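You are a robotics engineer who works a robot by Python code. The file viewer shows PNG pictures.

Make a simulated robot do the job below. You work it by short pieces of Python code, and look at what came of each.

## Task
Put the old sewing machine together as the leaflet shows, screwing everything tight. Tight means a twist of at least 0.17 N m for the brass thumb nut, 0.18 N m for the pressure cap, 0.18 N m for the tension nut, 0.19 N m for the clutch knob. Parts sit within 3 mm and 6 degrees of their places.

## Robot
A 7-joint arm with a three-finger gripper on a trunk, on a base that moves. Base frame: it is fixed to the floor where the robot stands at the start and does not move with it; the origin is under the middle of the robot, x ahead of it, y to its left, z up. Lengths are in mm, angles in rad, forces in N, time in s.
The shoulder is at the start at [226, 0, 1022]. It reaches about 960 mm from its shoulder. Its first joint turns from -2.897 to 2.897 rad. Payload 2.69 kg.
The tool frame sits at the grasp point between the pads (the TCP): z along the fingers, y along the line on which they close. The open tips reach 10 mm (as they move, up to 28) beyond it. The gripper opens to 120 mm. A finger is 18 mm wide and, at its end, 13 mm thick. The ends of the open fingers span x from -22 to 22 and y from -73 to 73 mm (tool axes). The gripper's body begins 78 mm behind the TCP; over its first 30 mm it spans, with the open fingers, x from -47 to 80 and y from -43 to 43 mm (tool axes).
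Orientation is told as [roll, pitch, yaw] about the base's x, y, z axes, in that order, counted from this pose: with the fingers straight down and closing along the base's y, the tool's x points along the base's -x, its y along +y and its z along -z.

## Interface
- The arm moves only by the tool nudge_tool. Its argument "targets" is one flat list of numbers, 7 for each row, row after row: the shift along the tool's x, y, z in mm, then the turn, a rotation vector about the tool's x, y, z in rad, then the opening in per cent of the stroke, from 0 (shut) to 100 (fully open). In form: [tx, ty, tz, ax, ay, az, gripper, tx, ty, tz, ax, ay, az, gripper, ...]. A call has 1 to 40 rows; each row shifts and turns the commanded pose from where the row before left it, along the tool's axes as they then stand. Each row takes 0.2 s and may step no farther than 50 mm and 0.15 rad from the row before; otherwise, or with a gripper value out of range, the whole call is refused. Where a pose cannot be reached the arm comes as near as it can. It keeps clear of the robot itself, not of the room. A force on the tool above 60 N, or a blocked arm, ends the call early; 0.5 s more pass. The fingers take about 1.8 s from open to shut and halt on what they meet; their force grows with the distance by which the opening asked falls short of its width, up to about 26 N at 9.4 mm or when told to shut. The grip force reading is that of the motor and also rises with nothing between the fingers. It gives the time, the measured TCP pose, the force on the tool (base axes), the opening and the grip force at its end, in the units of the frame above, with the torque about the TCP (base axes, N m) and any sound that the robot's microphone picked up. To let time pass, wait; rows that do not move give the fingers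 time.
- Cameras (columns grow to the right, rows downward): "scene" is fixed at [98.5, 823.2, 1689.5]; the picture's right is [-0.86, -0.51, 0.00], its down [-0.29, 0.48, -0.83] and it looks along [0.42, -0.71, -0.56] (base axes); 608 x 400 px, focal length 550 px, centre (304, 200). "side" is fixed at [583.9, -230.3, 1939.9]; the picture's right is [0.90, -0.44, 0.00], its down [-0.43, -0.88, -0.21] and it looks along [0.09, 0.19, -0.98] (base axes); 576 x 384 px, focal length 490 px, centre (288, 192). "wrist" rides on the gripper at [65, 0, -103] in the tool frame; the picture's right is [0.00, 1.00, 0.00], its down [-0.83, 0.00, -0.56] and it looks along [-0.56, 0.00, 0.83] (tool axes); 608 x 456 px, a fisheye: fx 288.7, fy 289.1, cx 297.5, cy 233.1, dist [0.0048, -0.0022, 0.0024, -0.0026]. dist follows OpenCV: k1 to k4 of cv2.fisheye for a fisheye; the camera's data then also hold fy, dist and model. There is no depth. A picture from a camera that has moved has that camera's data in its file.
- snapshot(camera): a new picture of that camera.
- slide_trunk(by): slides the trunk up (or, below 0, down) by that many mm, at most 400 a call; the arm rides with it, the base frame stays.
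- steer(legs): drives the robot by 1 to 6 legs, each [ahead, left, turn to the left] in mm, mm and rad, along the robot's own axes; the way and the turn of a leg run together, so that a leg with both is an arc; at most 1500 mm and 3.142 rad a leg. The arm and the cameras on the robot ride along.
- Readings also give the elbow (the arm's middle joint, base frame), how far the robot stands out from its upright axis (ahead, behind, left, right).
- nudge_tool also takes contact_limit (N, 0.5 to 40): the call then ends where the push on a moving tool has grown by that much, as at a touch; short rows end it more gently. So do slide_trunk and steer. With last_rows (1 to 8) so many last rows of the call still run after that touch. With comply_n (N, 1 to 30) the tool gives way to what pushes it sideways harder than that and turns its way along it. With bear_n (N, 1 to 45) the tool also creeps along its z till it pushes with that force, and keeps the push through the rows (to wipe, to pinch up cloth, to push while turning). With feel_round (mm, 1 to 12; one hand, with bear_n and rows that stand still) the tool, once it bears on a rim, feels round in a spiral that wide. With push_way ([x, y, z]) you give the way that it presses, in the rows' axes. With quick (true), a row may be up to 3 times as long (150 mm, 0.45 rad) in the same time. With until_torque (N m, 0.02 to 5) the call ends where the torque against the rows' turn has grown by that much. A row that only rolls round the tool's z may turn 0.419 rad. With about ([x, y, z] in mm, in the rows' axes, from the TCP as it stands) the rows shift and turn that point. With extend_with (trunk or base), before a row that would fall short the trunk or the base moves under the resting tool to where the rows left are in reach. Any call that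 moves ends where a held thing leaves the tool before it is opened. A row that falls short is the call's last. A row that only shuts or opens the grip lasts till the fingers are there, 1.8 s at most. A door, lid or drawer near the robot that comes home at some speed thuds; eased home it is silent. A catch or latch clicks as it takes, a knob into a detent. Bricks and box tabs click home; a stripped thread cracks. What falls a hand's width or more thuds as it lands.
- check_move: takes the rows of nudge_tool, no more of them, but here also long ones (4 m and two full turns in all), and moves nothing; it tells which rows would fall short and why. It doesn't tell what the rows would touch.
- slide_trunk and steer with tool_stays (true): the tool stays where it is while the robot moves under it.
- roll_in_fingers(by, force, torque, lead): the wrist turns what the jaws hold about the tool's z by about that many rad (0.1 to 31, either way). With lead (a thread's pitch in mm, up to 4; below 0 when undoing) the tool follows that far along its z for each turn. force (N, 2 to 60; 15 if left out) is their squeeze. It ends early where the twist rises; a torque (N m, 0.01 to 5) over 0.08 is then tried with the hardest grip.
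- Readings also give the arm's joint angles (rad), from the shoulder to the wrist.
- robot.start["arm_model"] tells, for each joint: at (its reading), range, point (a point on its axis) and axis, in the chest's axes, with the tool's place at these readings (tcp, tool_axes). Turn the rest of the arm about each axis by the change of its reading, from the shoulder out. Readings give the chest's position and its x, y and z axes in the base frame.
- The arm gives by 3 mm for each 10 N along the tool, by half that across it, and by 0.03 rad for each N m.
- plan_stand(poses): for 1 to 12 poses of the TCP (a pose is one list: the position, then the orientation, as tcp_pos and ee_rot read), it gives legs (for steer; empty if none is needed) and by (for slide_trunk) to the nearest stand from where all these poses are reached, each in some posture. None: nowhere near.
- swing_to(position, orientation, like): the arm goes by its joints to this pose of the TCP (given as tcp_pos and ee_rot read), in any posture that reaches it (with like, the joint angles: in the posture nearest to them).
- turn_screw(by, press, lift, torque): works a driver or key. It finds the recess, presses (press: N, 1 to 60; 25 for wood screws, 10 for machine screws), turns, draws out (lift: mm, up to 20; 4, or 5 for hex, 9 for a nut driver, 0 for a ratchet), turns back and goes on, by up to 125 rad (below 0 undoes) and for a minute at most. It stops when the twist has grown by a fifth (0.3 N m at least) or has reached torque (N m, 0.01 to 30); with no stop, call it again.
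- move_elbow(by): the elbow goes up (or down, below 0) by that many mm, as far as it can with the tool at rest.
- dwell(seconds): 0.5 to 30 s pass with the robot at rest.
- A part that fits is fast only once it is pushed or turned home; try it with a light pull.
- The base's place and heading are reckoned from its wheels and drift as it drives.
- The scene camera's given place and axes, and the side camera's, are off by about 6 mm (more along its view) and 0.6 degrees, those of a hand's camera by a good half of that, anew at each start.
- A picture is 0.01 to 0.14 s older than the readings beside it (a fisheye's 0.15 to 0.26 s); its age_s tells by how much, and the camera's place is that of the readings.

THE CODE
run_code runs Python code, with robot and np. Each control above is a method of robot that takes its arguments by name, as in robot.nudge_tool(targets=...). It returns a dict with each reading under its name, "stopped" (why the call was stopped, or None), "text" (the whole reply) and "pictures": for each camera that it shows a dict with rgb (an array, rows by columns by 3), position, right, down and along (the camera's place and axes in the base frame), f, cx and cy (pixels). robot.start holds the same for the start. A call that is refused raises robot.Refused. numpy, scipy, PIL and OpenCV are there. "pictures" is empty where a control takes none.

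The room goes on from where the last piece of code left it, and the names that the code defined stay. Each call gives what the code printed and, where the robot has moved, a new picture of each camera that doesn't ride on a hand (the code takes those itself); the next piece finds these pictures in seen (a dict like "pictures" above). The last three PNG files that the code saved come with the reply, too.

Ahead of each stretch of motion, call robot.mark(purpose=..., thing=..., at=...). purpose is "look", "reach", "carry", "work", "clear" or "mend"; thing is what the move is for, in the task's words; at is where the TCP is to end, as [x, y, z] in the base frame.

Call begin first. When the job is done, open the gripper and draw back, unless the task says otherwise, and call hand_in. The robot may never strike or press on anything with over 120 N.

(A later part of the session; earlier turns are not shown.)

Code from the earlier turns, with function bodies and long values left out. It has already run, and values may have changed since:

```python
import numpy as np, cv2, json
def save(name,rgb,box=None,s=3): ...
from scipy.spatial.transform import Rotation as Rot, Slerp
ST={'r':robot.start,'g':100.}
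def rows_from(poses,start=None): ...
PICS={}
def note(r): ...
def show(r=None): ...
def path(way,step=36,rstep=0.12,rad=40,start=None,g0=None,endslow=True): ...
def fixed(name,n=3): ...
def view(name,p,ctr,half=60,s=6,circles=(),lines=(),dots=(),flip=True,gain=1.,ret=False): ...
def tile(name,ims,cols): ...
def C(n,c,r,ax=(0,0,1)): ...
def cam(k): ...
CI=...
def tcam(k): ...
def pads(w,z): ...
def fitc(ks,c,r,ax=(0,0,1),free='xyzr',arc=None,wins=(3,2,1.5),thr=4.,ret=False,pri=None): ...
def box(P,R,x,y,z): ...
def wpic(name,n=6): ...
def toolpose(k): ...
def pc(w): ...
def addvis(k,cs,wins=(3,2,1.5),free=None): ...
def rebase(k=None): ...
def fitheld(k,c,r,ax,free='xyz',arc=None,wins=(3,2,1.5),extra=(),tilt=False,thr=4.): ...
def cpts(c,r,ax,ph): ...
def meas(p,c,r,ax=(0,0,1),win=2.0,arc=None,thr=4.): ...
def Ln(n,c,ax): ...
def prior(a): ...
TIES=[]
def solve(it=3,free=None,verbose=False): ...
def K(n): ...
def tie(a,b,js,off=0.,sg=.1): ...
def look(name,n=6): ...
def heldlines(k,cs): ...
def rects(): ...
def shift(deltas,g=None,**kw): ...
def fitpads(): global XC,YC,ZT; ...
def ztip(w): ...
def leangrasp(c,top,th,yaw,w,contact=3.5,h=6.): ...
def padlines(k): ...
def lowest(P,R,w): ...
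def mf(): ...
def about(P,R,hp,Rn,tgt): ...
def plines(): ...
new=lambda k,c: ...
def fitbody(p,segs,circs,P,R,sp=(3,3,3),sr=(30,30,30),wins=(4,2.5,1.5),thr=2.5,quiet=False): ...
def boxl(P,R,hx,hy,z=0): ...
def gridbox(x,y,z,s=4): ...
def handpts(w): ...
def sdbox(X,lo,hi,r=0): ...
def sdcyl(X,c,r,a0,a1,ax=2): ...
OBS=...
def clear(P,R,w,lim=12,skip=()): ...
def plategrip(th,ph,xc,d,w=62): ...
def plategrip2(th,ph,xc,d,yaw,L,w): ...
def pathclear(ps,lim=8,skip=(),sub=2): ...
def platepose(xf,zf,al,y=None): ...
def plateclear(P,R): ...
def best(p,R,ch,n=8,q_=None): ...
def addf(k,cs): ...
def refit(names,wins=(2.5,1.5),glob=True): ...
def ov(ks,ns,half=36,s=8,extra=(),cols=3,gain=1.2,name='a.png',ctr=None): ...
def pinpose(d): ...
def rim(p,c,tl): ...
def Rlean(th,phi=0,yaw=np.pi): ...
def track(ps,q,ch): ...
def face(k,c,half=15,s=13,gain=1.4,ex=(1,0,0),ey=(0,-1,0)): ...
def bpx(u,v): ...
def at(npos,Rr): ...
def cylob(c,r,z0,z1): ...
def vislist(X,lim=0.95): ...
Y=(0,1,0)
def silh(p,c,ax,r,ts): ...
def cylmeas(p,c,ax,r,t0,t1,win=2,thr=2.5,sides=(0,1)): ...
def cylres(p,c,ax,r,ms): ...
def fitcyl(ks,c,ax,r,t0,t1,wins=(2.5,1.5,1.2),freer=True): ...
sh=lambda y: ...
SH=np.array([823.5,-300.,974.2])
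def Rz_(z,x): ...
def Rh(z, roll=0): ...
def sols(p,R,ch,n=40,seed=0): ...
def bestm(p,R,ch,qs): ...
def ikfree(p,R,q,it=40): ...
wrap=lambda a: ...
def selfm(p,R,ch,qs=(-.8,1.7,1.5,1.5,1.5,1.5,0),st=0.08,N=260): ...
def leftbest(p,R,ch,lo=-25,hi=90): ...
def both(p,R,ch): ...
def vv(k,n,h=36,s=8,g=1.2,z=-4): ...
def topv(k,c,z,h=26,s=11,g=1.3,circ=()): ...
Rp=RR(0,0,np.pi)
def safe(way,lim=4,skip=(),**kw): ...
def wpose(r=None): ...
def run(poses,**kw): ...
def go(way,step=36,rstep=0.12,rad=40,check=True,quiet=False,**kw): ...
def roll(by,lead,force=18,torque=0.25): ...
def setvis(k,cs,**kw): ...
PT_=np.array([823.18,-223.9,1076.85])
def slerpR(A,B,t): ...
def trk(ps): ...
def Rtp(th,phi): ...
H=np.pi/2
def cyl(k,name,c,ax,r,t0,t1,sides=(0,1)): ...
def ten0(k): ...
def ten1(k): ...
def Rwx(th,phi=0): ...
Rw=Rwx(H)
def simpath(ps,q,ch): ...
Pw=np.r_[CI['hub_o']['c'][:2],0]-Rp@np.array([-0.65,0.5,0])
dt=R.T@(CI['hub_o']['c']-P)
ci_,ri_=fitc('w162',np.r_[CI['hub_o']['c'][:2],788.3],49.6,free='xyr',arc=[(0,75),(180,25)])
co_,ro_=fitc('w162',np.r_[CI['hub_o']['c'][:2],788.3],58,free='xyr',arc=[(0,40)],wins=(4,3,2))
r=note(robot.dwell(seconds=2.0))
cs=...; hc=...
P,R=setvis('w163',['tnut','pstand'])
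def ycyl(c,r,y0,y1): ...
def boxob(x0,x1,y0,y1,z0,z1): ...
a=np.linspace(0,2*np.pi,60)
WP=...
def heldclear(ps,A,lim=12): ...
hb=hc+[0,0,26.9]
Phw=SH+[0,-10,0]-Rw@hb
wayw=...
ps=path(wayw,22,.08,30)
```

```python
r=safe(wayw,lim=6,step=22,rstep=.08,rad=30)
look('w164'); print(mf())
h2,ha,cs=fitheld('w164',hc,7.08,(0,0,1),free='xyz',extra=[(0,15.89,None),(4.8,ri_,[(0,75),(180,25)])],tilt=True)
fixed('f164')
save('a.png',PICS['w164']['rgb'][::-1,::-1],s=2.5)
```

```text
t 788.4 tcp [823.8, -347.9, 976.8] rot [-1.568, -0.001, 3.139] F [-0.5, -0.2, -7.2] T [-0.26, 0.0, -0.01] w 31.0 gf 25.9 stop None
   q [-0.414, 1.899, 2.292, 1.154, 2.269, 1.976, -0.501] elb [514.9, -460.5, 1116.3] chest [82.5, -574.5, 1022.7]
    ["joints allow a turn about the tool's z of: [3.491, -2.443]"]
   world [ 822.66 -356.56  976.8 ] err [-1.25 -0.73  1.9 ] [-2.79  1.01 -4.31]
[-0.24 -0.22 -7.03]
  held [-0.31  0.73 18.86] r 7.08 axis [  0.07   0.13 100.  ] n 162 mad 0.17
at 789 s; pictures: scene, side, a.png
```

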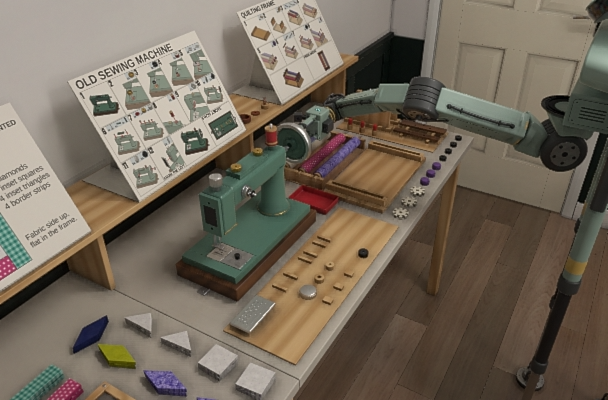

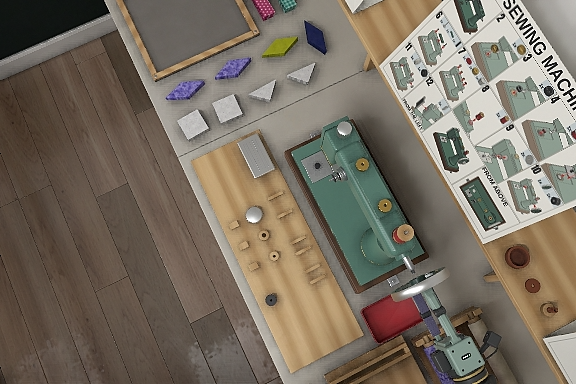

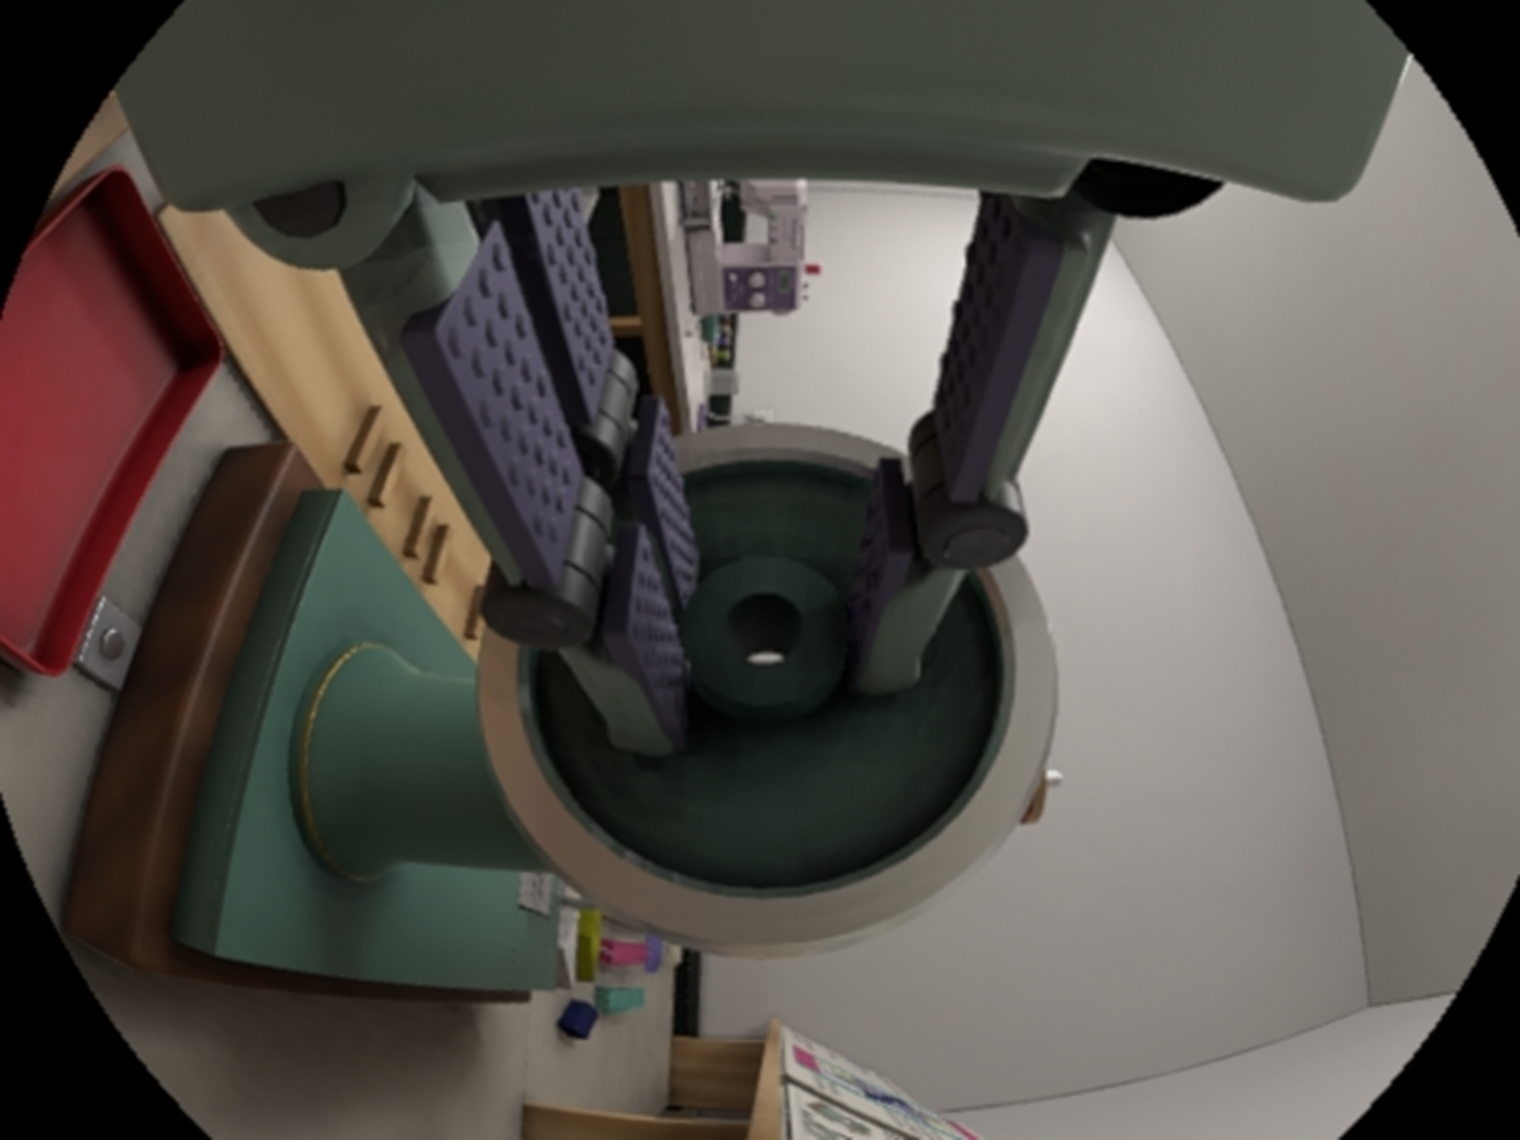

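```python
p=cam('w164')
print(vislist((823,-262,824))[:12]); print(vislist((870,-281,820.7))[:12])
gc=np.array([823.3,-223.8,826.])
a1=view('x',p,np.array([823,-270,830.]),(100,125),4,circles=[(gc,41)],lines=[[(741.3,-100,820.7),(741.3,-280.7,820.7),(905.4,-280.7,820.7),(905.4,60,820.7)]],ret=True,gain=1.3)
a2=view('x',p,PT_,25,16,circles=[(PT_,1.5),(PT_-[0,0,3],3),(np.array([823.0,-224,1063.8]),15)],ret=True,gain=1.)
tile('a.png',[a1,a2],2)
tile('b.png',[view('x',cam(k),c_,49,6,circles=[(gc,41)],lines=[[(741.3,-100,820.7),(741.3,-280.7,820.7),(905.4,-280.7,820.7),(905.4,60,820.7)]],ret=True,gain=1.3) for k,c_ in [('w58',(823,-275,822)),('w127',(870,-250,822)),('w119',(780,-230,822)),('w93',(780,-260,822)),('w132',(870,-260,822)),('w94',(790,-220,822))]],3)
```

```text
[(269, 'w28', [-0.96, 0.18, 0.22]), (272, 'w30', [-0.95, 0.17, 0.25]), (272, 'w95', [-0.51, 0.78, 0.36]), (272, 'w96', [-0.51, 0.78, 0.36]), (273, 'w27', [-0.95, 0.17, 0.25]), (274, 'w94', [-0.5, 0.77, 0.39]), (323, 'w34', [-0.92, 0.38, 0.05]), (323, 'w35', [-0.93, 0.36, 0.03]), (324, 'w36', [-0.93, 0.37, 0.01]), (324, 'w37', [-0.93, 0.37, 0.04]), (325, 'w33', [-0.45, 0.82, 0.35]), (326, 'w78', [0.01, 0.12, 0.99])]
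[(314, 'w95', [-0.59, 0.74, 0.32]), (314, 'w96', [-0.59, 0.74, 0.32]), (315, 'w94', [-0.59, 0.73, 0.35]), (318, 'w28', [-0.96, 0.21, 0.19]), (321, 'w30', [-0.95, 0.21, 0.22]), (322, 'w27', [-0.95, 0.2, 0.22]), (335, 'w78', [-0.13, 0.17, 0.98]), (335, 'w93', [0.03, 0.23, 0.97]), (336, 'w62', [-0.13, 0.03, 0.99]), (336, 'w79', [-0.15, 0.17, 0.97]), (336, 'w82', [-0.15, 0.17, 0.97]), (336, 'w92', [0.03, 0.23, 0.97])]
at 789 s; pictures: a.png, b.png
```

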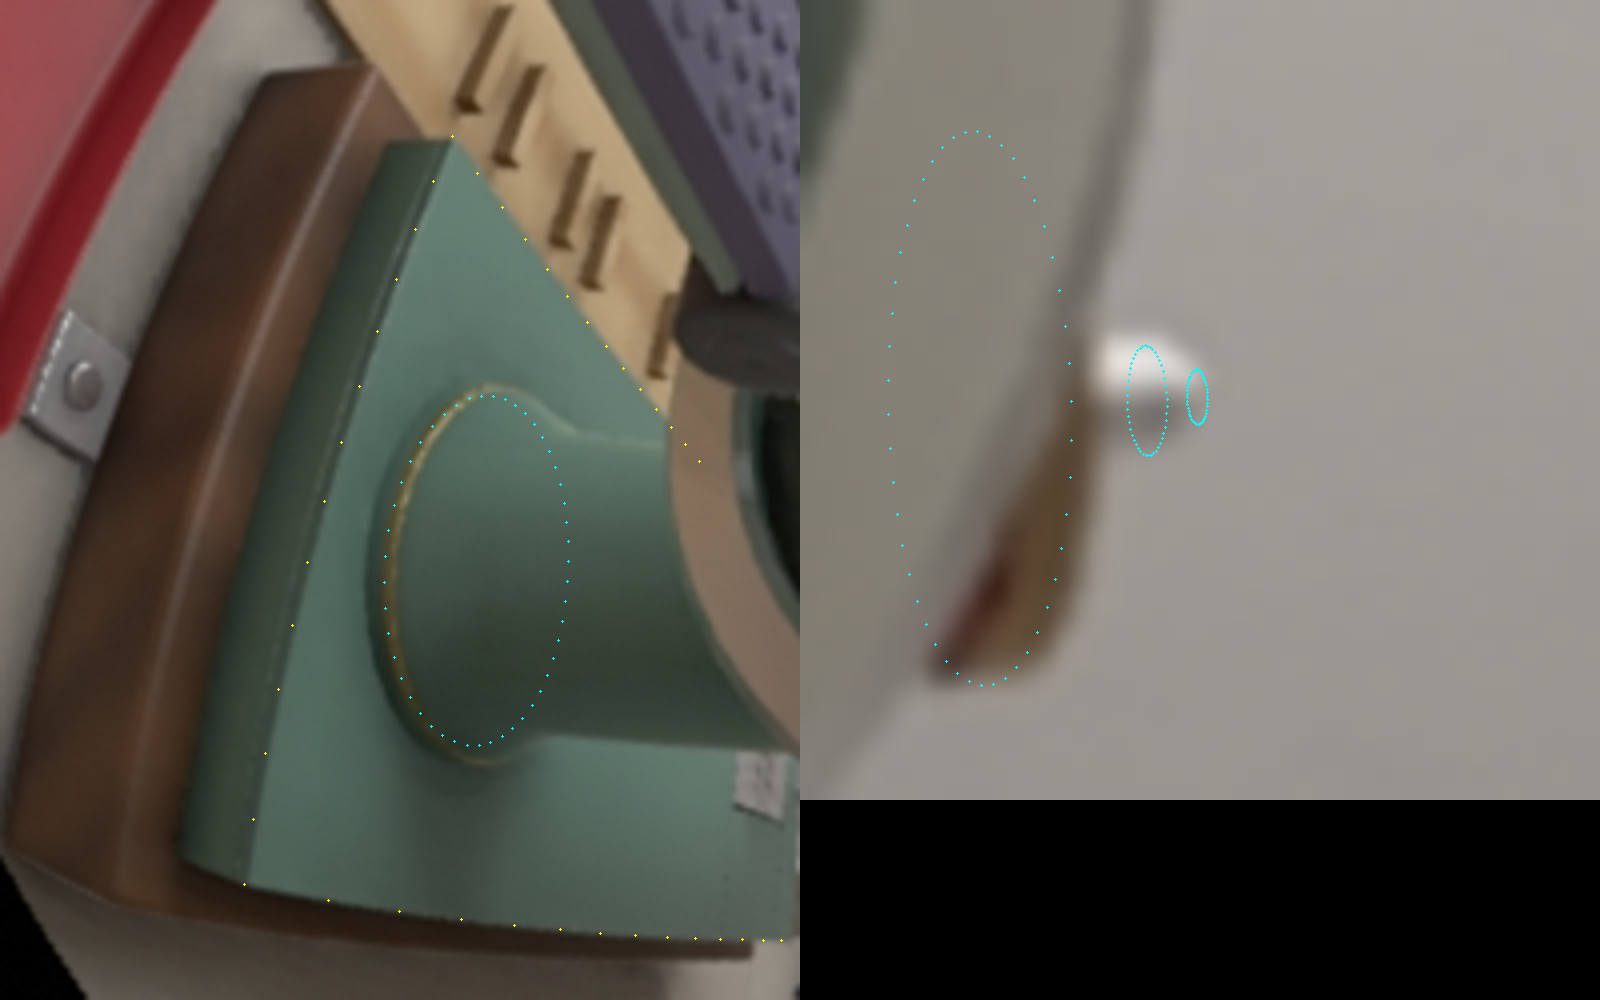

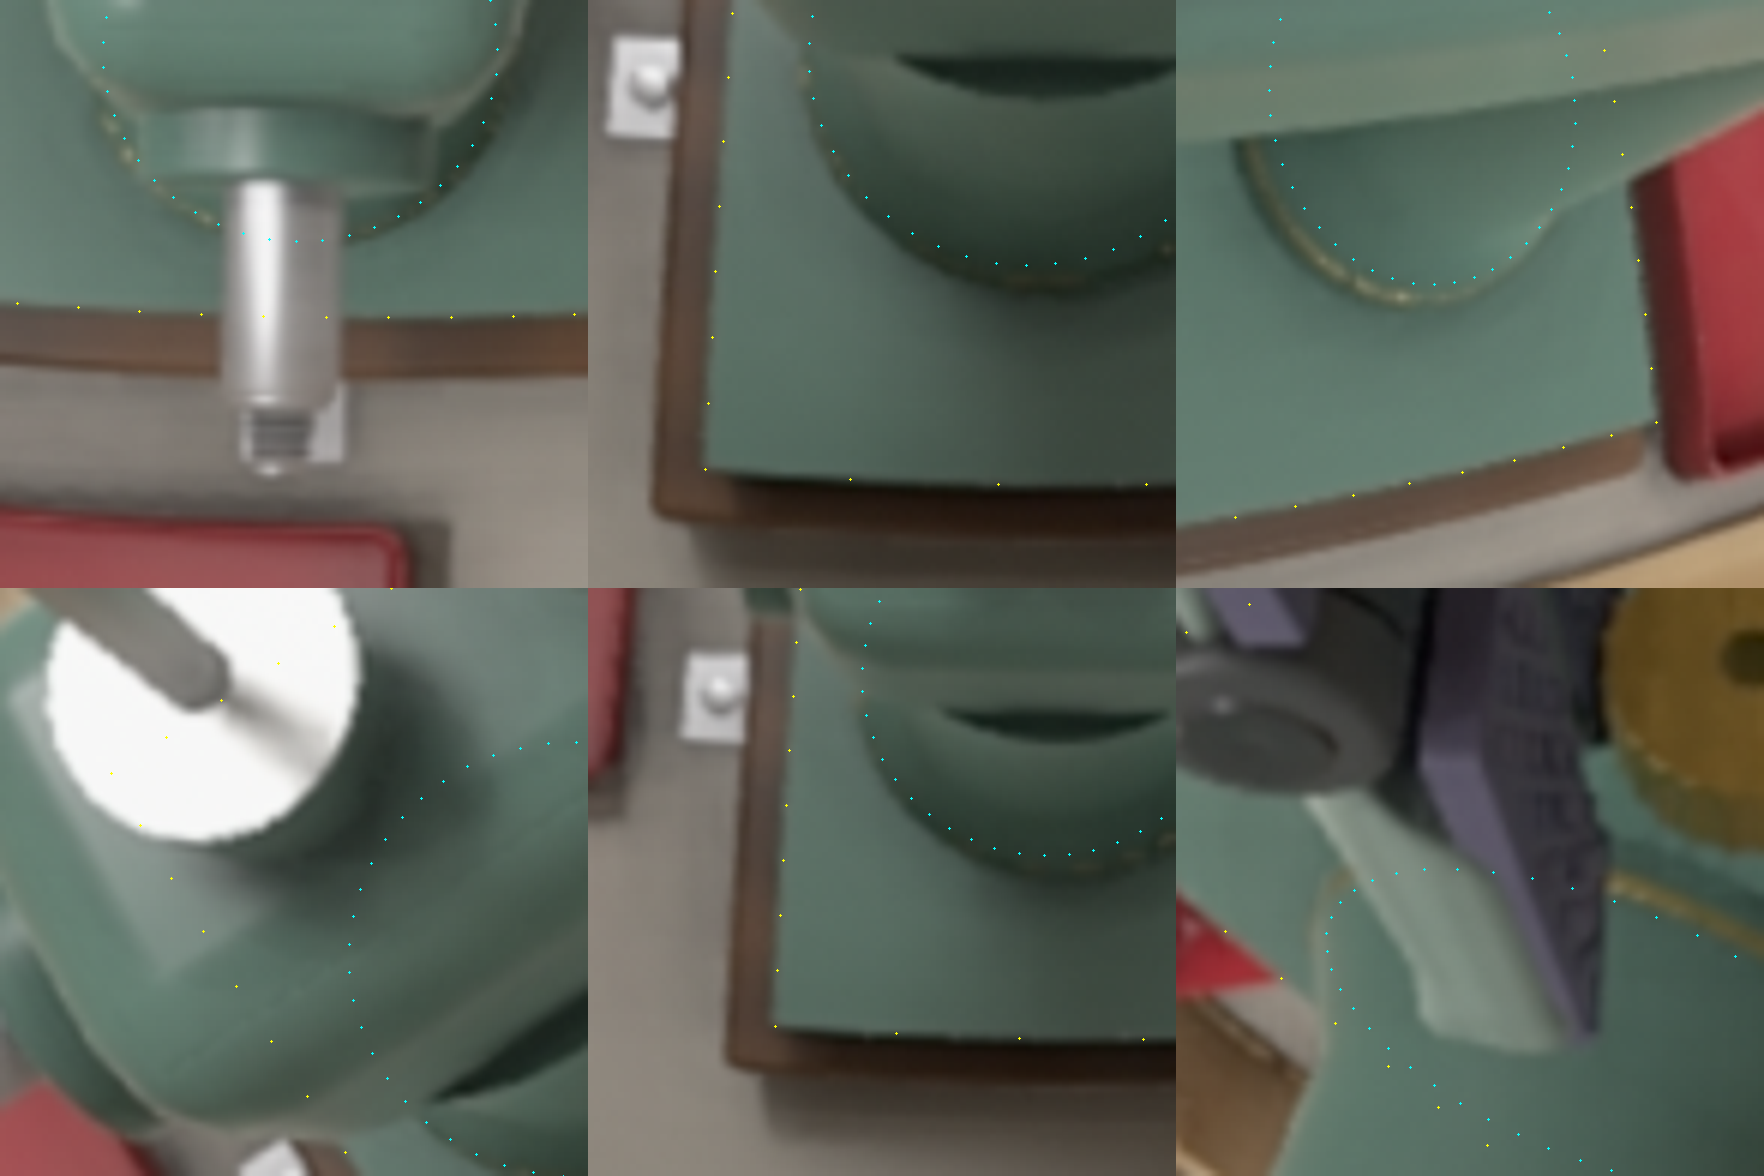

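```python
Ln('Lfront',(741.3,0,820.7),1); Ln('Lright',(0,-280.8,820.7),0)
for k,arc in [('w119',(-270,60)),('w89',(-270,0)),('w102',(-220,-40)),('w101',(-260,0))]: addf(k,[('Lfront',arc)])
for k,arc in [('w58',[(750,805),(845,900)]),('w59',[(750,800),(845,900)]),('w127',(850,900)),('w132',(850,900)),('w134',(850,900))]: addf(k,[('Lright',arc)])
print([t for t in TIES if any(a[1] in('Lback','Lleft') for a,_,_ in t[0])])
tie('Lfront','Lback',[2],0.,0.05) if True else None
tie('Lright','Lback',[2],0.,0.05)
refit(['Lfront','Lright'],glob=False)
P5,R5=setvis('w135',['nut1','nut2','clutch_o','tspr'])
cs_,rs_=fitc('w135',(823,-224,1063.9),14.98,free='xyz'); C('spool2',cs_,14.98)
def whl(k): return [('Lback',(-272,30)),('Lfront',(-272,-130)),('Lright',(750,900))]
P,R=setvis('w164',whl('w164'))
hc=np.array([-0.36,0.72,18.9]); hb=hc+[0,0,26.9]
print('wheel far face',P+R@hb,'hub',P+R@hc,SH)
p=cam('w164'); a2=view('x',p,PT_,25,16,circles=[(PT_,1.5),(PT_-[0,0,3],3),(cs_,15)],ret=True,gain=1.)
ps_=cam('f164_side'); a3=view('x',ps_,SH+[0,-15,0],40,10,circles=[(P+R@(hc+[0,0,7]),61,Y),(P+R@(hc+[0,0,24]),61,Y),(SH,3.5,Y),(SH+[0,9,0],7,Y),(SH+[0,37,0],7,Y)],ret=True)
tile('a.png',[a2,a3],2)
```

```text
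[([(('p', 'recfl'), 2, 1), (('c', 'Lback'), 2, -1)], 0.0, 0.1), ([(('p', 'recfr'), 2, 1), (('c', 'Lback'), 2, -1)], 0.0, 0.1), ([(('p', 'recbl'), 2, 1), (('c', 'Lback'), 2, -1)], 0.0, 0.1), ([(('p', 'recbr'), 2, 1), (('c', 'Lback'), 2, -1)], 0.0, 0.1), ([(('p', 'bedbl'), 2, 1), (('c', 'Lback'), 2, -1)], 0.0, 0.1), ([(('p', 'bedc'), 2, 1), (('c', 'Lback'), 2, -1)], 0.0, 0.1), ([(('p', 'bedc2'), 2, 1), (('c', 'Lback'), 2, -1)], 0.0, 0.1), ([(('c', 'Lleft'), 2, 1), (('c', 'Lback'), 2, -1)], 0.0, 0.1), ([(('c', 'Lrecb'), 2, 1), (('c', 'Lback'), 2, -1)], 0.0, 0.1), ([(('c', 'Lrecr'), 2, 1), (('c', 'Lback'), 2, -1)], 0.0, 0.1), ([(('c', 'Lrecf'), 2, 1), (('c', 'Lback'), 2, -1)], 0.0, 0.1), ([(('c', 'Lrecl'), 2, 1), (('c', 'Lback'), 2, -1)], 0.0, 0.1), ([(('p', 'bedbl'), 0, 1), (('c', 'Lback'), 0, -1)], 0, 0.3), ([(('p', 'bedbl'), 1, 1), (('c', 'Lleft'), 1, -1)], 0, 0.3), ([(('p', 'bedc'), 1, 1), (('c', 'Lleft'), 1, -1)], 0, 0.3)]
Lfront [741.18   0.   820.72] 0.0 None
Lright [   0.   -280.97  820.72] 0.0 None
w135 d [-0.96  0.13  0.41 -0.96 -1.21 -0.13] [('nut1', 44, 0.12), ('nut2', 63, 0.16), ('clutch_o', 18, 0.14), ('tspr', 13, 0.33)]
  tool [ 825.21 -223.14 1055.17] rot err [-1573.98     5.73     0.31]
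  circle [ 823.21 -223.68 1064.41] r 14.98 n 86 mad 0.13
w164 d [ 0.2   0.01 -0.77 -0.79  0.54  0.81] [('Lback', 40, 0.11), ('Lfront', 40, 0.07), ('Lright', 40, 0.13)]
  tool [ 822.99 -356.29  976.01] rot err [ 0.2   0.76 -4.99]
wheel far face [ 822.86 -310.49  975.3 ] hub [ 822.72 -337.39  975.3 ] [ 823.5 -300.   974.2]
at 789 s; pictures: a.png
```

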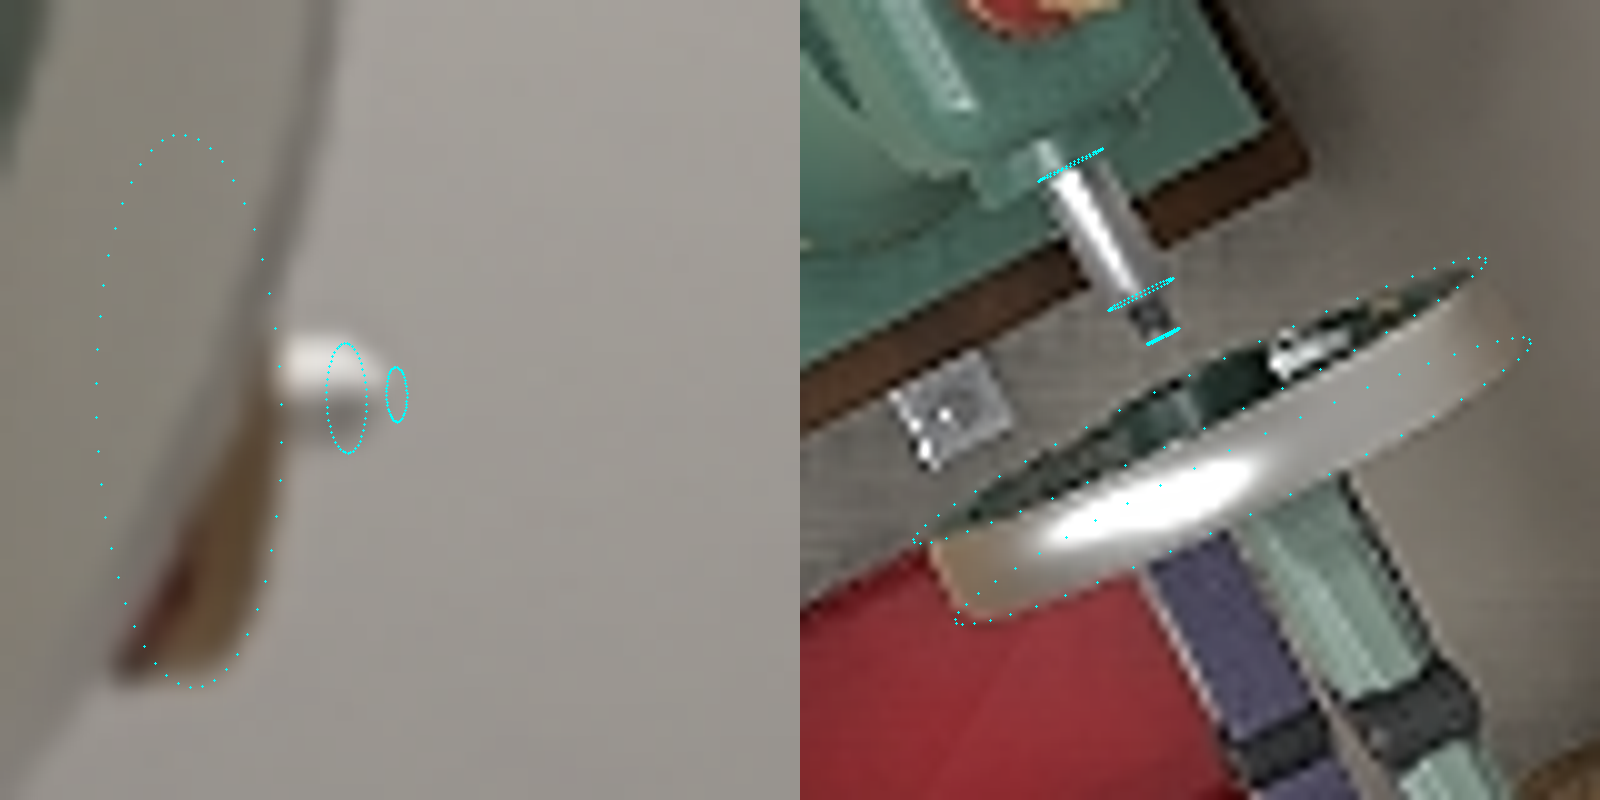

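```python
SH=np.array([823.35,-300,974.0])
rebase('w164'); Pt=SH-Rw@hb
r=run([(Pt+[0,y,0],Rw,0) for y in (-7,-3,1,4,6)],contact_limit=3); show(r)
look('w165'); print(mf())
P,R=setvis('w165',whl('w165')); print('wheel far face',P+R@hb,'hub',P+R@hc,SH)
```

```text
t 790.9 tcp [826.0, -332.0, 972.6] rot [-1.574, -0.003, -3.137] F [0.1, 0.1, -8.4] T [-0.2, 0.01, -0.04] w 31.0 gf 26.3 stop None
   q [-0.428, 1.892, 2.304, 1.134, 2.279, 1.953, -0.492] elb [510.5, -456.2, 1115.2] chest [82.5, -574.5, 1022.7]
    ["joints allow a turn about the tool's z of: [3.491, -2.443]"]
[ 0.03  0.01 -7.41]
w165 d [-0.03  0.09  0.74  1.    1.99  0.11] [('Lback', 40, 0.12), ('Lfront', 40, 0.04), ('Lright', 40, 0.11)]
  tool [ 824.61 -339.97  974.27] rot err [4.11 5.06 2.42]
wheel far face [ 824.13 -294.17  973.74] hub [ 824.2  -321.07  973.63] [ 823.35 -300.    974.  ]
at 791 s; pictures: scene, side
```

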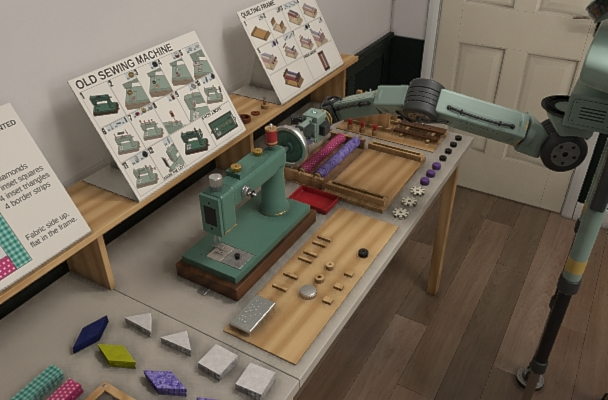

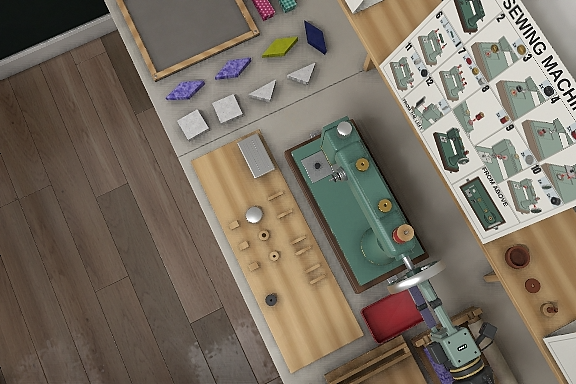

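```python
rebase('w165'); P0=P+[-0.65,0,0.15]; R0_=slerpR(R,Rw,0.5)
r=run([(P0+[0,y,0],R0_,0) for y in (0.8,1.8,2.8,3.8,4.8,6,7.5,9.5,12)],contact_limit=4); show(r)
look('w166'); print(mf())
P,R=setvis('w166',whl('w166')); print('wheel far face',P+R@hb,'hub',P+R@hc,SH)
h2,ha,cs=fitheld('w166',hc,7.08,(0,0,1),free='xyz',extra=[(0,15.89,None),(4.8,ri_,[(0,75),(180,25)])],tilt=True)
```

```text
t 793.2 tcp [825.0, -328.4, 974.7] rot [-1.574, -0.003, -3.139] F [0.7, 0.8, -8.9] T [-0.3, 0.01, -0.03] w 30.1 gf 25.9 stop stopped in row 7: the force on the tool changed by as much as was asked; the commanded pose now lies on the row's line, as far along as the tool got
   q [-0.435, 1.897, 2.304, 1.143, 2.278, 1.95, -0.494] elb [508.1, -454.8, 1118.4] chest [82.6, -574.4, 1022.7]
    ["joints allow a turn about the tool's z of: [3.491, -2.443]", "stopped in row 7: the force on the tool changed by as much as was asked; the commanded pose now lies on the row's line, as far along as the tool got"]
[-0.31 -0.95 -8.57]
w166 d [-0.22  0.16  0.12  0.26  1.89  0.38] [('Lback', 40, 0.11), ('Lfront', 40, 0.05), ('Lright', 40, 0.17)]
  tool [ 823.58 -336.92  975.35] rot err [-2.62  1.75  2.35]
wheel far face [ 823.07 -291.12  974.66] hub [ 823.16 -318.02  974.64] [ 823.35 -300.    974.  ]
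  held [-0.    0.73 18.57] r 7.08 axis [ 0.75  1.86 99.98] n 165 mad 0.20
at 794 s; pictures: scene, side
```

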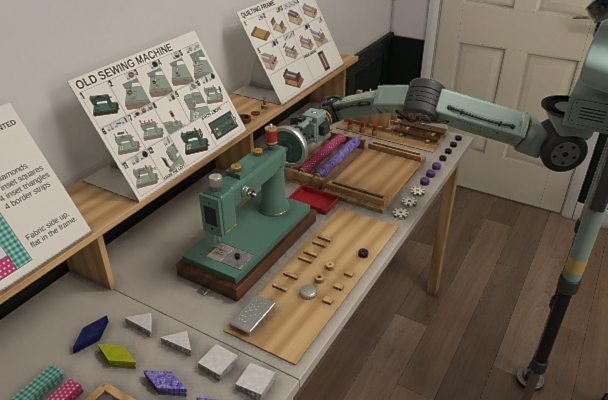

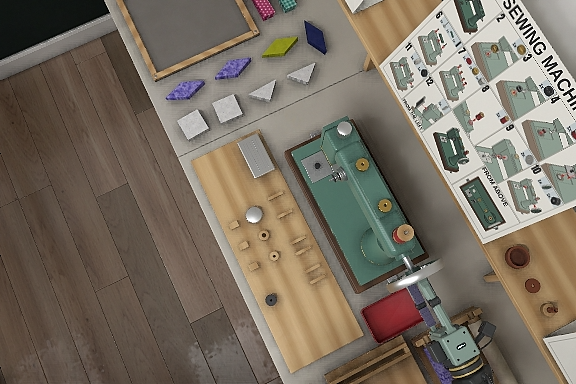

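```python
h5,ha5,cs5=fitheld('w165',hc,7.08,(0,0,1),free='xyz',extra=[(0,15.89,None),(4.8,ri_,[(0,75),(180,25)]),(4.8,ro_,[(0,85),(180,20)])],tilt=True)
h6,ha6,cs6=fitheld('w166',hc,7.08,(0,0,1),free='xyz',extra=[(0,15.89,None),(4.8,ri_,[(0,75),(180,25)]),(4.8,ro_,[(0,85),(180,20)])],tilt=True)
h3,ha3,cs3=fitheld('w163',hc,7.08,(0,0,1),free='xyz',extra=[(0,15.89,None),(4.8,ri_,[(0,75),(180,25)]),(4.8,ro_,[(0,85),(180,20)])],tilt=True)
A=np.asarray(PICS['w165']['rgb'],float);Bq=np.asarray(PICS['w166']['rgb'],float)
d=np.clip(128+3*(Bq-A),0,255)
save('a.png',d[::-1,::-1],box=(150,130,470,400),s=4)
view('b.png',tcam('w166'),hc+[8,0,0],130,4,circles=cs6,gain=1.6)
```

```text
held [-0.42  0.8  19.  ] r 7.08 axis [  0.14  -0.64 100.  ] n 215 mad 0.26
  held [-0.11  0.76 18.8 ] r 7.08 axis [ 0.64  1.44 99.99] n 210 mad 0.25
  held [-0.49  0.72 19.08] r 7.08 axis [ -0.03  -0.18 100.  ] n 230 mad 0.14
at 794 s; pictures: a.png, b.png
```

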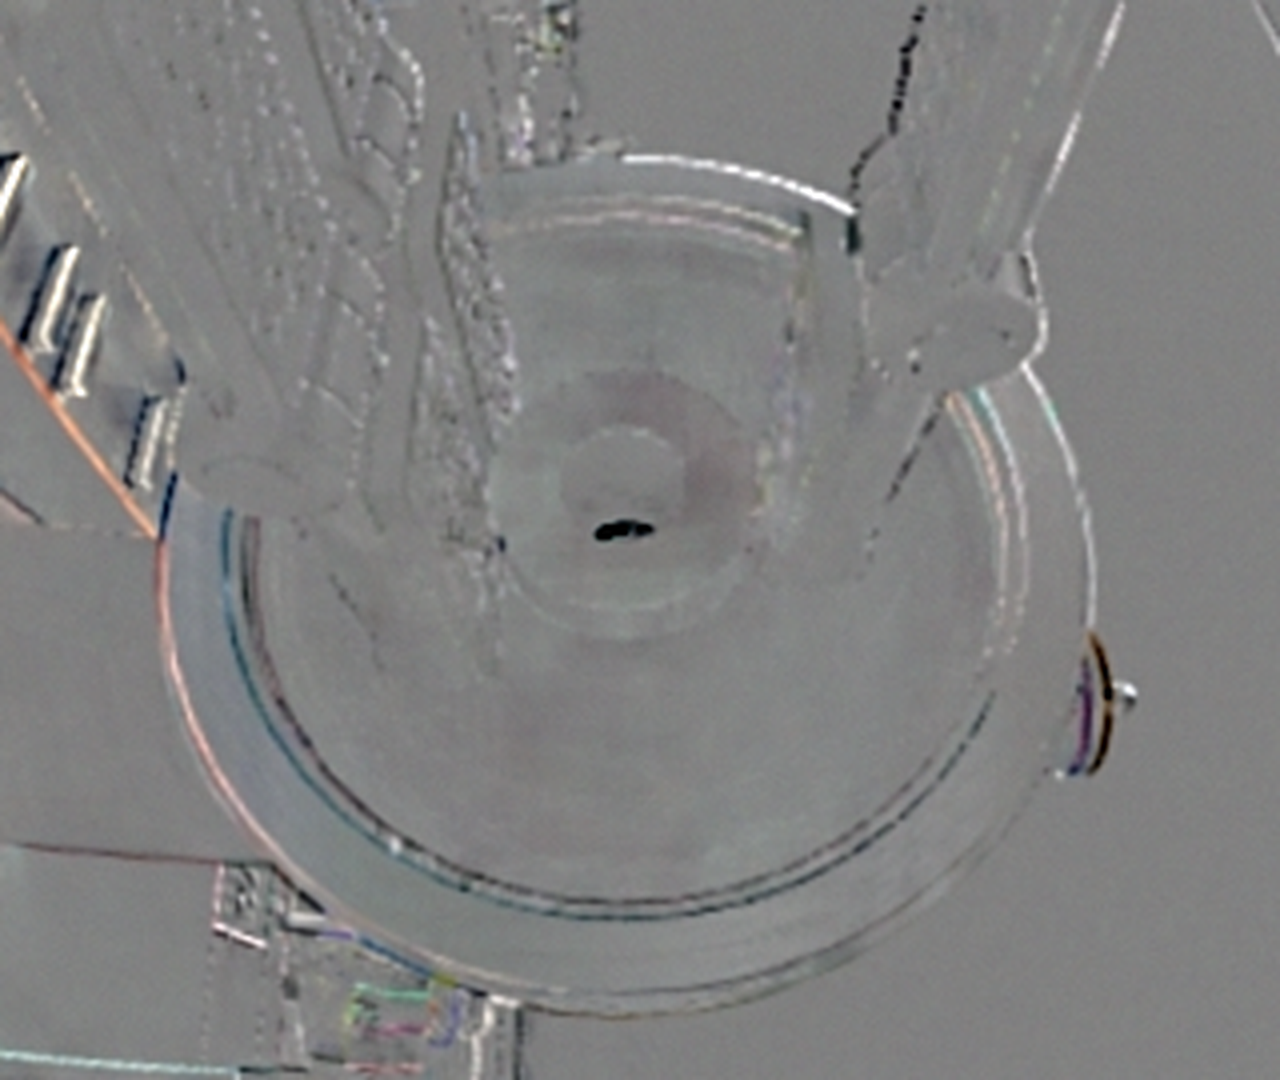

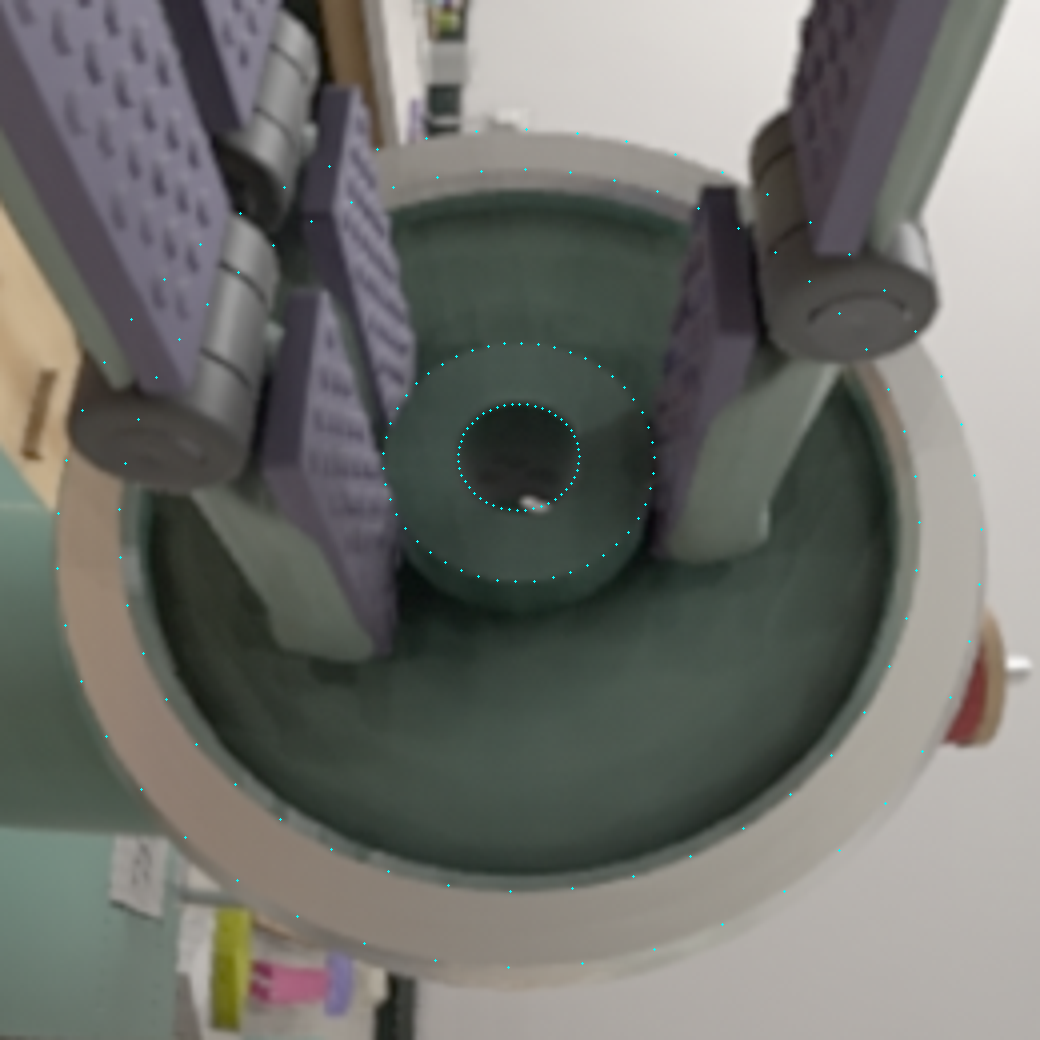

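```python
rebase('w166'); P0=P+[0.1,0,-0.9]; R0_=R
r=run([(P0+[0,y,0],R0_,0) for y in (0,0.6,1.4,2.4,3.5,5,7,9)],contact_limit=5); show(r)
look('w167'); print(mf())
P,R=setvis('w167',whl('w167'))
WX=[(0,15.89,None),(4.8,ri_,[(0,75),(180,25)]),(4.8,ro_,[(0,85),(180,20)])]
h2,ha,cs=fitheld('w167',hc,7.08,(0,0,1),free='xyz',extra=WX,tilt=True)
print('wheel far face',P+R@(h2+26.9*ha),'hub',P+R@h2,SH)
```

```text
t 795.6 tcp [826.3, -321.0, 974.8] rot [-1.574, -0.003, -3.138] F [-0.1, 0.1, -8.1] T [-0.26, 0.0, 0.0] w 30.1 gf 26.1 stop None
   q [-0.443, 1.894, 2.309, 1.134, 2.283, 1.936, -0.492] elb [508.3, -448.7, 1114.9] chest [82.5, -574.4, 1022.7]
    ["joints allow a turn about the tool's z of: [3.491, -2.443]"]
[-0.11  0.09 -7.19]
w167 d [-0.52  0.81 -0.26  0.02  1.52  1.32] [('Lback', 40, 0.11), ('Lfront', 40, 0.04), ('Lright', 40, 0.13)]
  tool [ 824.15 -328.8   974.63] rot err [ 2.45 -0.11 -0.24]
  held [-0.09  0.74 18.79] r 7.08 axis [ 0.56  1.43 99.99] n 209 mad 0.24
wheel far face [ 824.07 -283.12  973.64] hub [ 824.   -310.01  973.94] [ 823.35 -300.    974.  ]
at 796 s; pictures: scene, side
```

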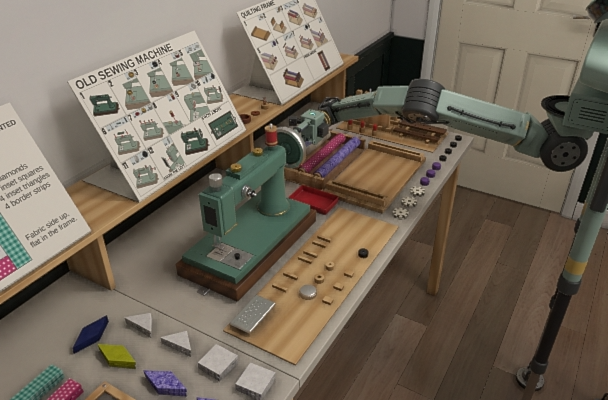

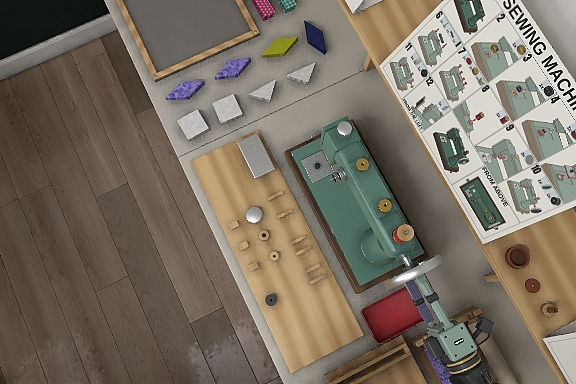

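```python
rebase('w167'); R1=Rot.from_rotvec([0.009,0,0.002]).as_matrix()@R
hubw=P+R@h2; P0=hubw+[-0.35,0,-0.25]-R1@h2
r=run([(P0+[0,y,0],R1,0) for y in (2,5,8,11,14,16.5,18.5,20,21.5,23,24.5)],contact_limit=6); show(r)
look('w168'); print(mf())
P,R=setvis('w168',whl('w168'))
h2,ha,cs=fitheld('w168',hc,7.08,(0,0,1),free='xyz',extra=WX,tilt=True)
print('wheel far face',P+R@(h2+26.9*ha),'hub',P+R@h2,SH)
save('a.png',PICS['w168']['rgb'][::-1,::-1],s=2.5)
```

```text
t 798.7 tcp [825.4, -302.7, 974.5] rot [-1.579, 0.001, -3.141] F [1.0, -1.1, -8.4] T [-0.27, -0.03, -0.02] w 30.1 gf 25.8 stop stopped in row 10: the force on the tool changed by as much as was asked; the commanded pose now lies on the row's line, as far along as the tool got
   q [-0.466, 1.895, 2.32, 1.134, 2.293, 1.909, -0.494] elb [508.9, -443.8, 1116.6] chest [82.6, -574.4, 1022.7]
    ["joints allow a turn about the tool's z of: [3.491, -2.618]", "stopped in row 10: the force on the tool changed by as much as was asked; the commanded pose now lies on the row's line, as far along as the tool got"]
[ 0.1  -1.18 -8.86]
w168 d [-0.53  1.01 -0.52  0.14  1.25  1.12] [('Lback', 40, 0.12), ('Lfront', 37, 0.07), ('Lright', 40, 0.14)]
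  tool [ 823.28 -310.4   974.53] rot err [0.16 1.72 3.35]
  held [-0.07  0.71 18.82] r 7.08 axis [ 0.3   1.78 99.98] n 186 mad 0.21
wheel far face [ 823.19 -264.68  973.73] hub [ 823.17 -291.58  973.98] [ 823.35 -300.    974.  ]
at 799 s; pictures: scene, side, a.png
```

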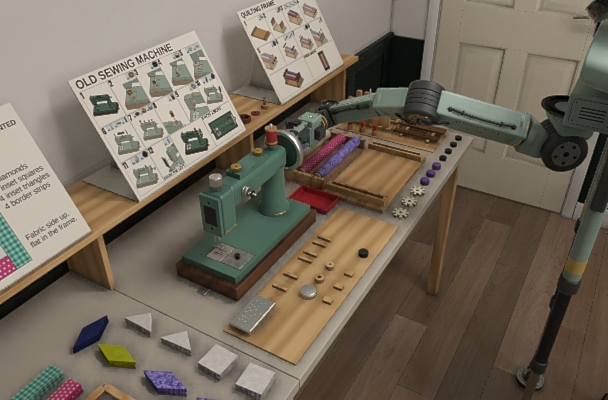

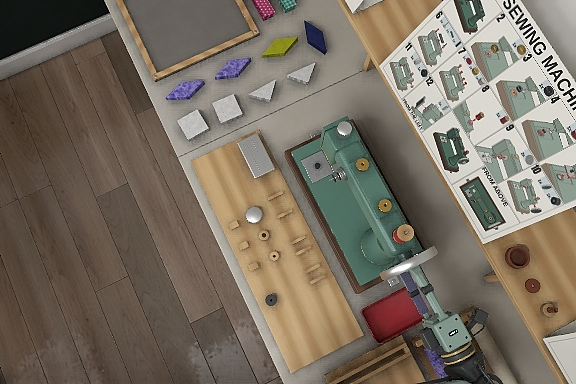

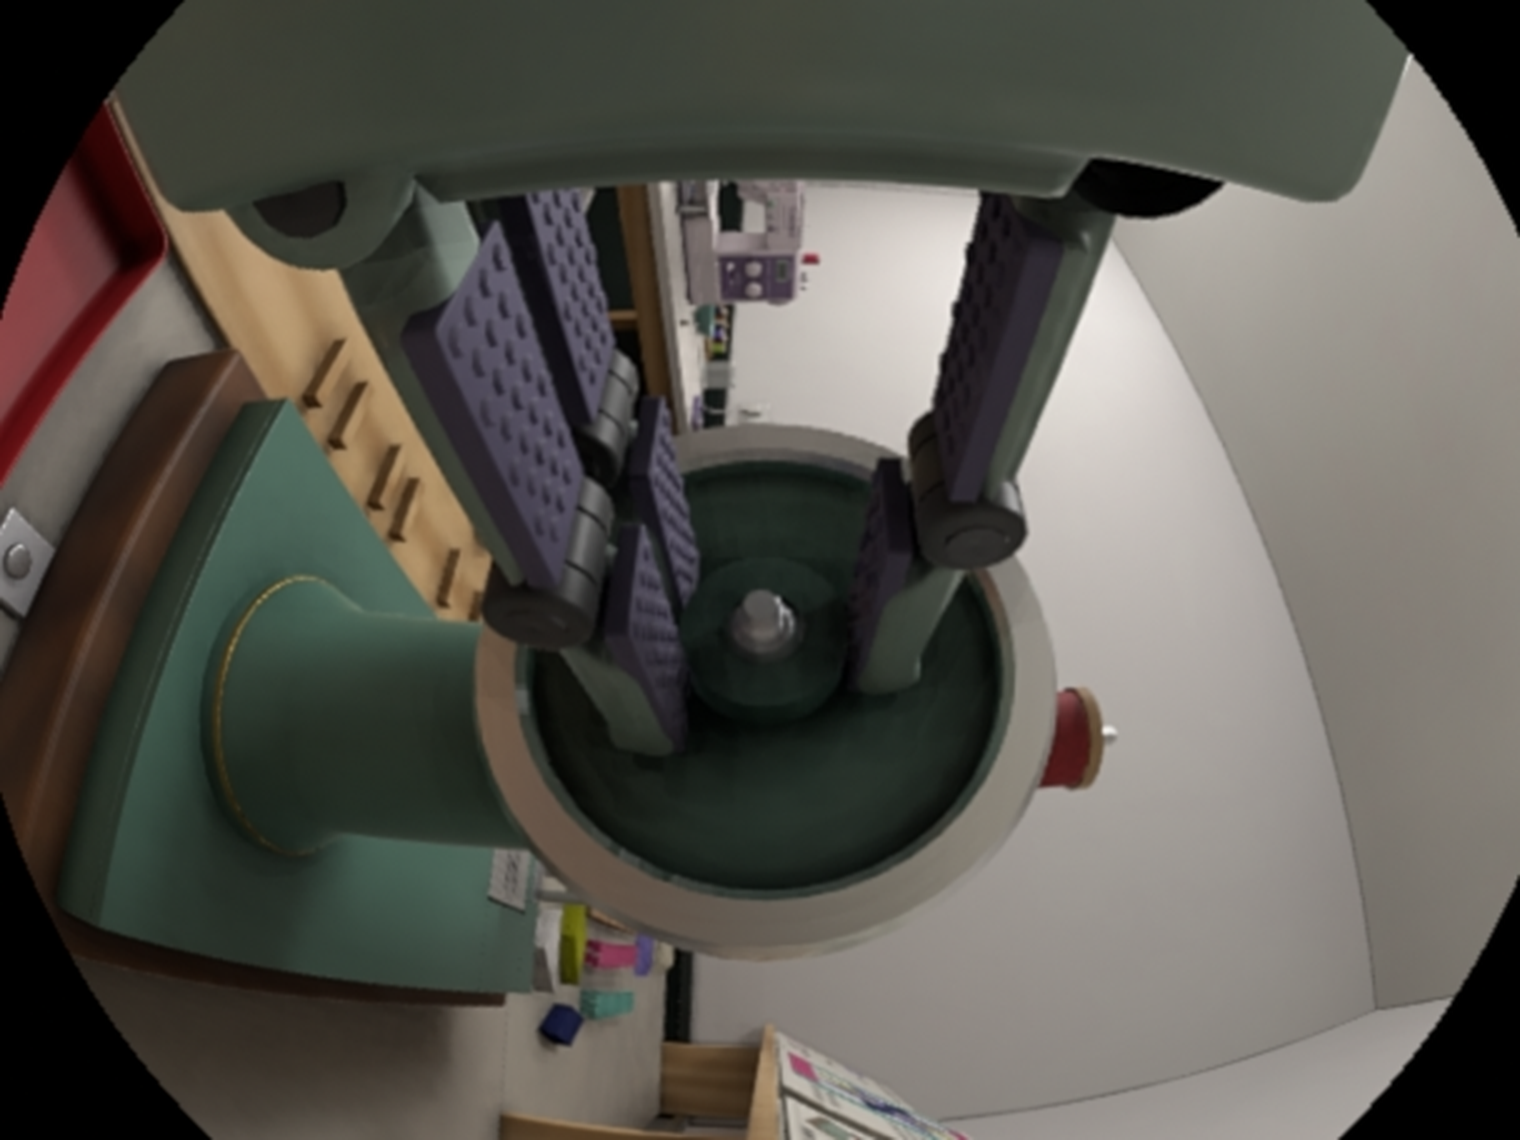

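```python
rebase('w168')
robot.mark(purpose='work',thing='handwheel',at=[823.3,-308.8,974])
r=shift([(0,0,-0.7)]+[(0,0,0)]*6,bear_n=14)
look('w169'); print(mf())
P,R=setvis('w169',whl('w169'))
h2,ha,cs=fitheld('w169',hc,7.08,(0,0,1),free='xyz',extra=WX,tilt=True)
print('wheel far face',P+R@(h2+26.9*ha),'hub',P+R@h2,SH)
view('a.png',cam('w169'),SH,45,11,circles=[(SH,3.3,Y),(SH+[0,9,0],7,Y),(P+R@h2,15.9,Y)],gain=1.7)
```

```text
t 800.7 tcp [825.4, -302.7, 974.5] rot [-1.579, 0.001, -3.141] F [-2.2, -14.8, -8.5] T [-0.22, -0.03, 0.07] w 30.1 gf 25.4 stop None
   q [-0.468, 1.895, 2.32, 1.134, 2.293, 1.908, -0.494] elb [506.4, -441.3, 1113.4] chest [83.5, -575.4, 1022.4]
    ['mean force: [-2.71, -13.12, -8.29]', "joints allow a turn about the tool's z of: [3.491, -2.618]"]
[ -1.9  -15.04  -8.5 ]
w169 d [-0.35  0.86 -0.4   0.13  1.16  1.62] [('Lback', 40, 0.15), ('Lfront', 38, 0.07), ('Lright', 40, 0.15)]
  tool [ 823.26 -310.27  974.37] rot err [0.44 1.4  2.06]
  held [-0.04  0.77 18.78] r 7.08 axis [ 0.05  1.48 99.99] n 186 mad 0.20
wheel far face [ 823.19 -264.58  973.6 ] hub [ 823.2  -291.48  973.77] [ 823.35 -300.    974.  ]
at 801 s; pictures: scene, side, a.png
```

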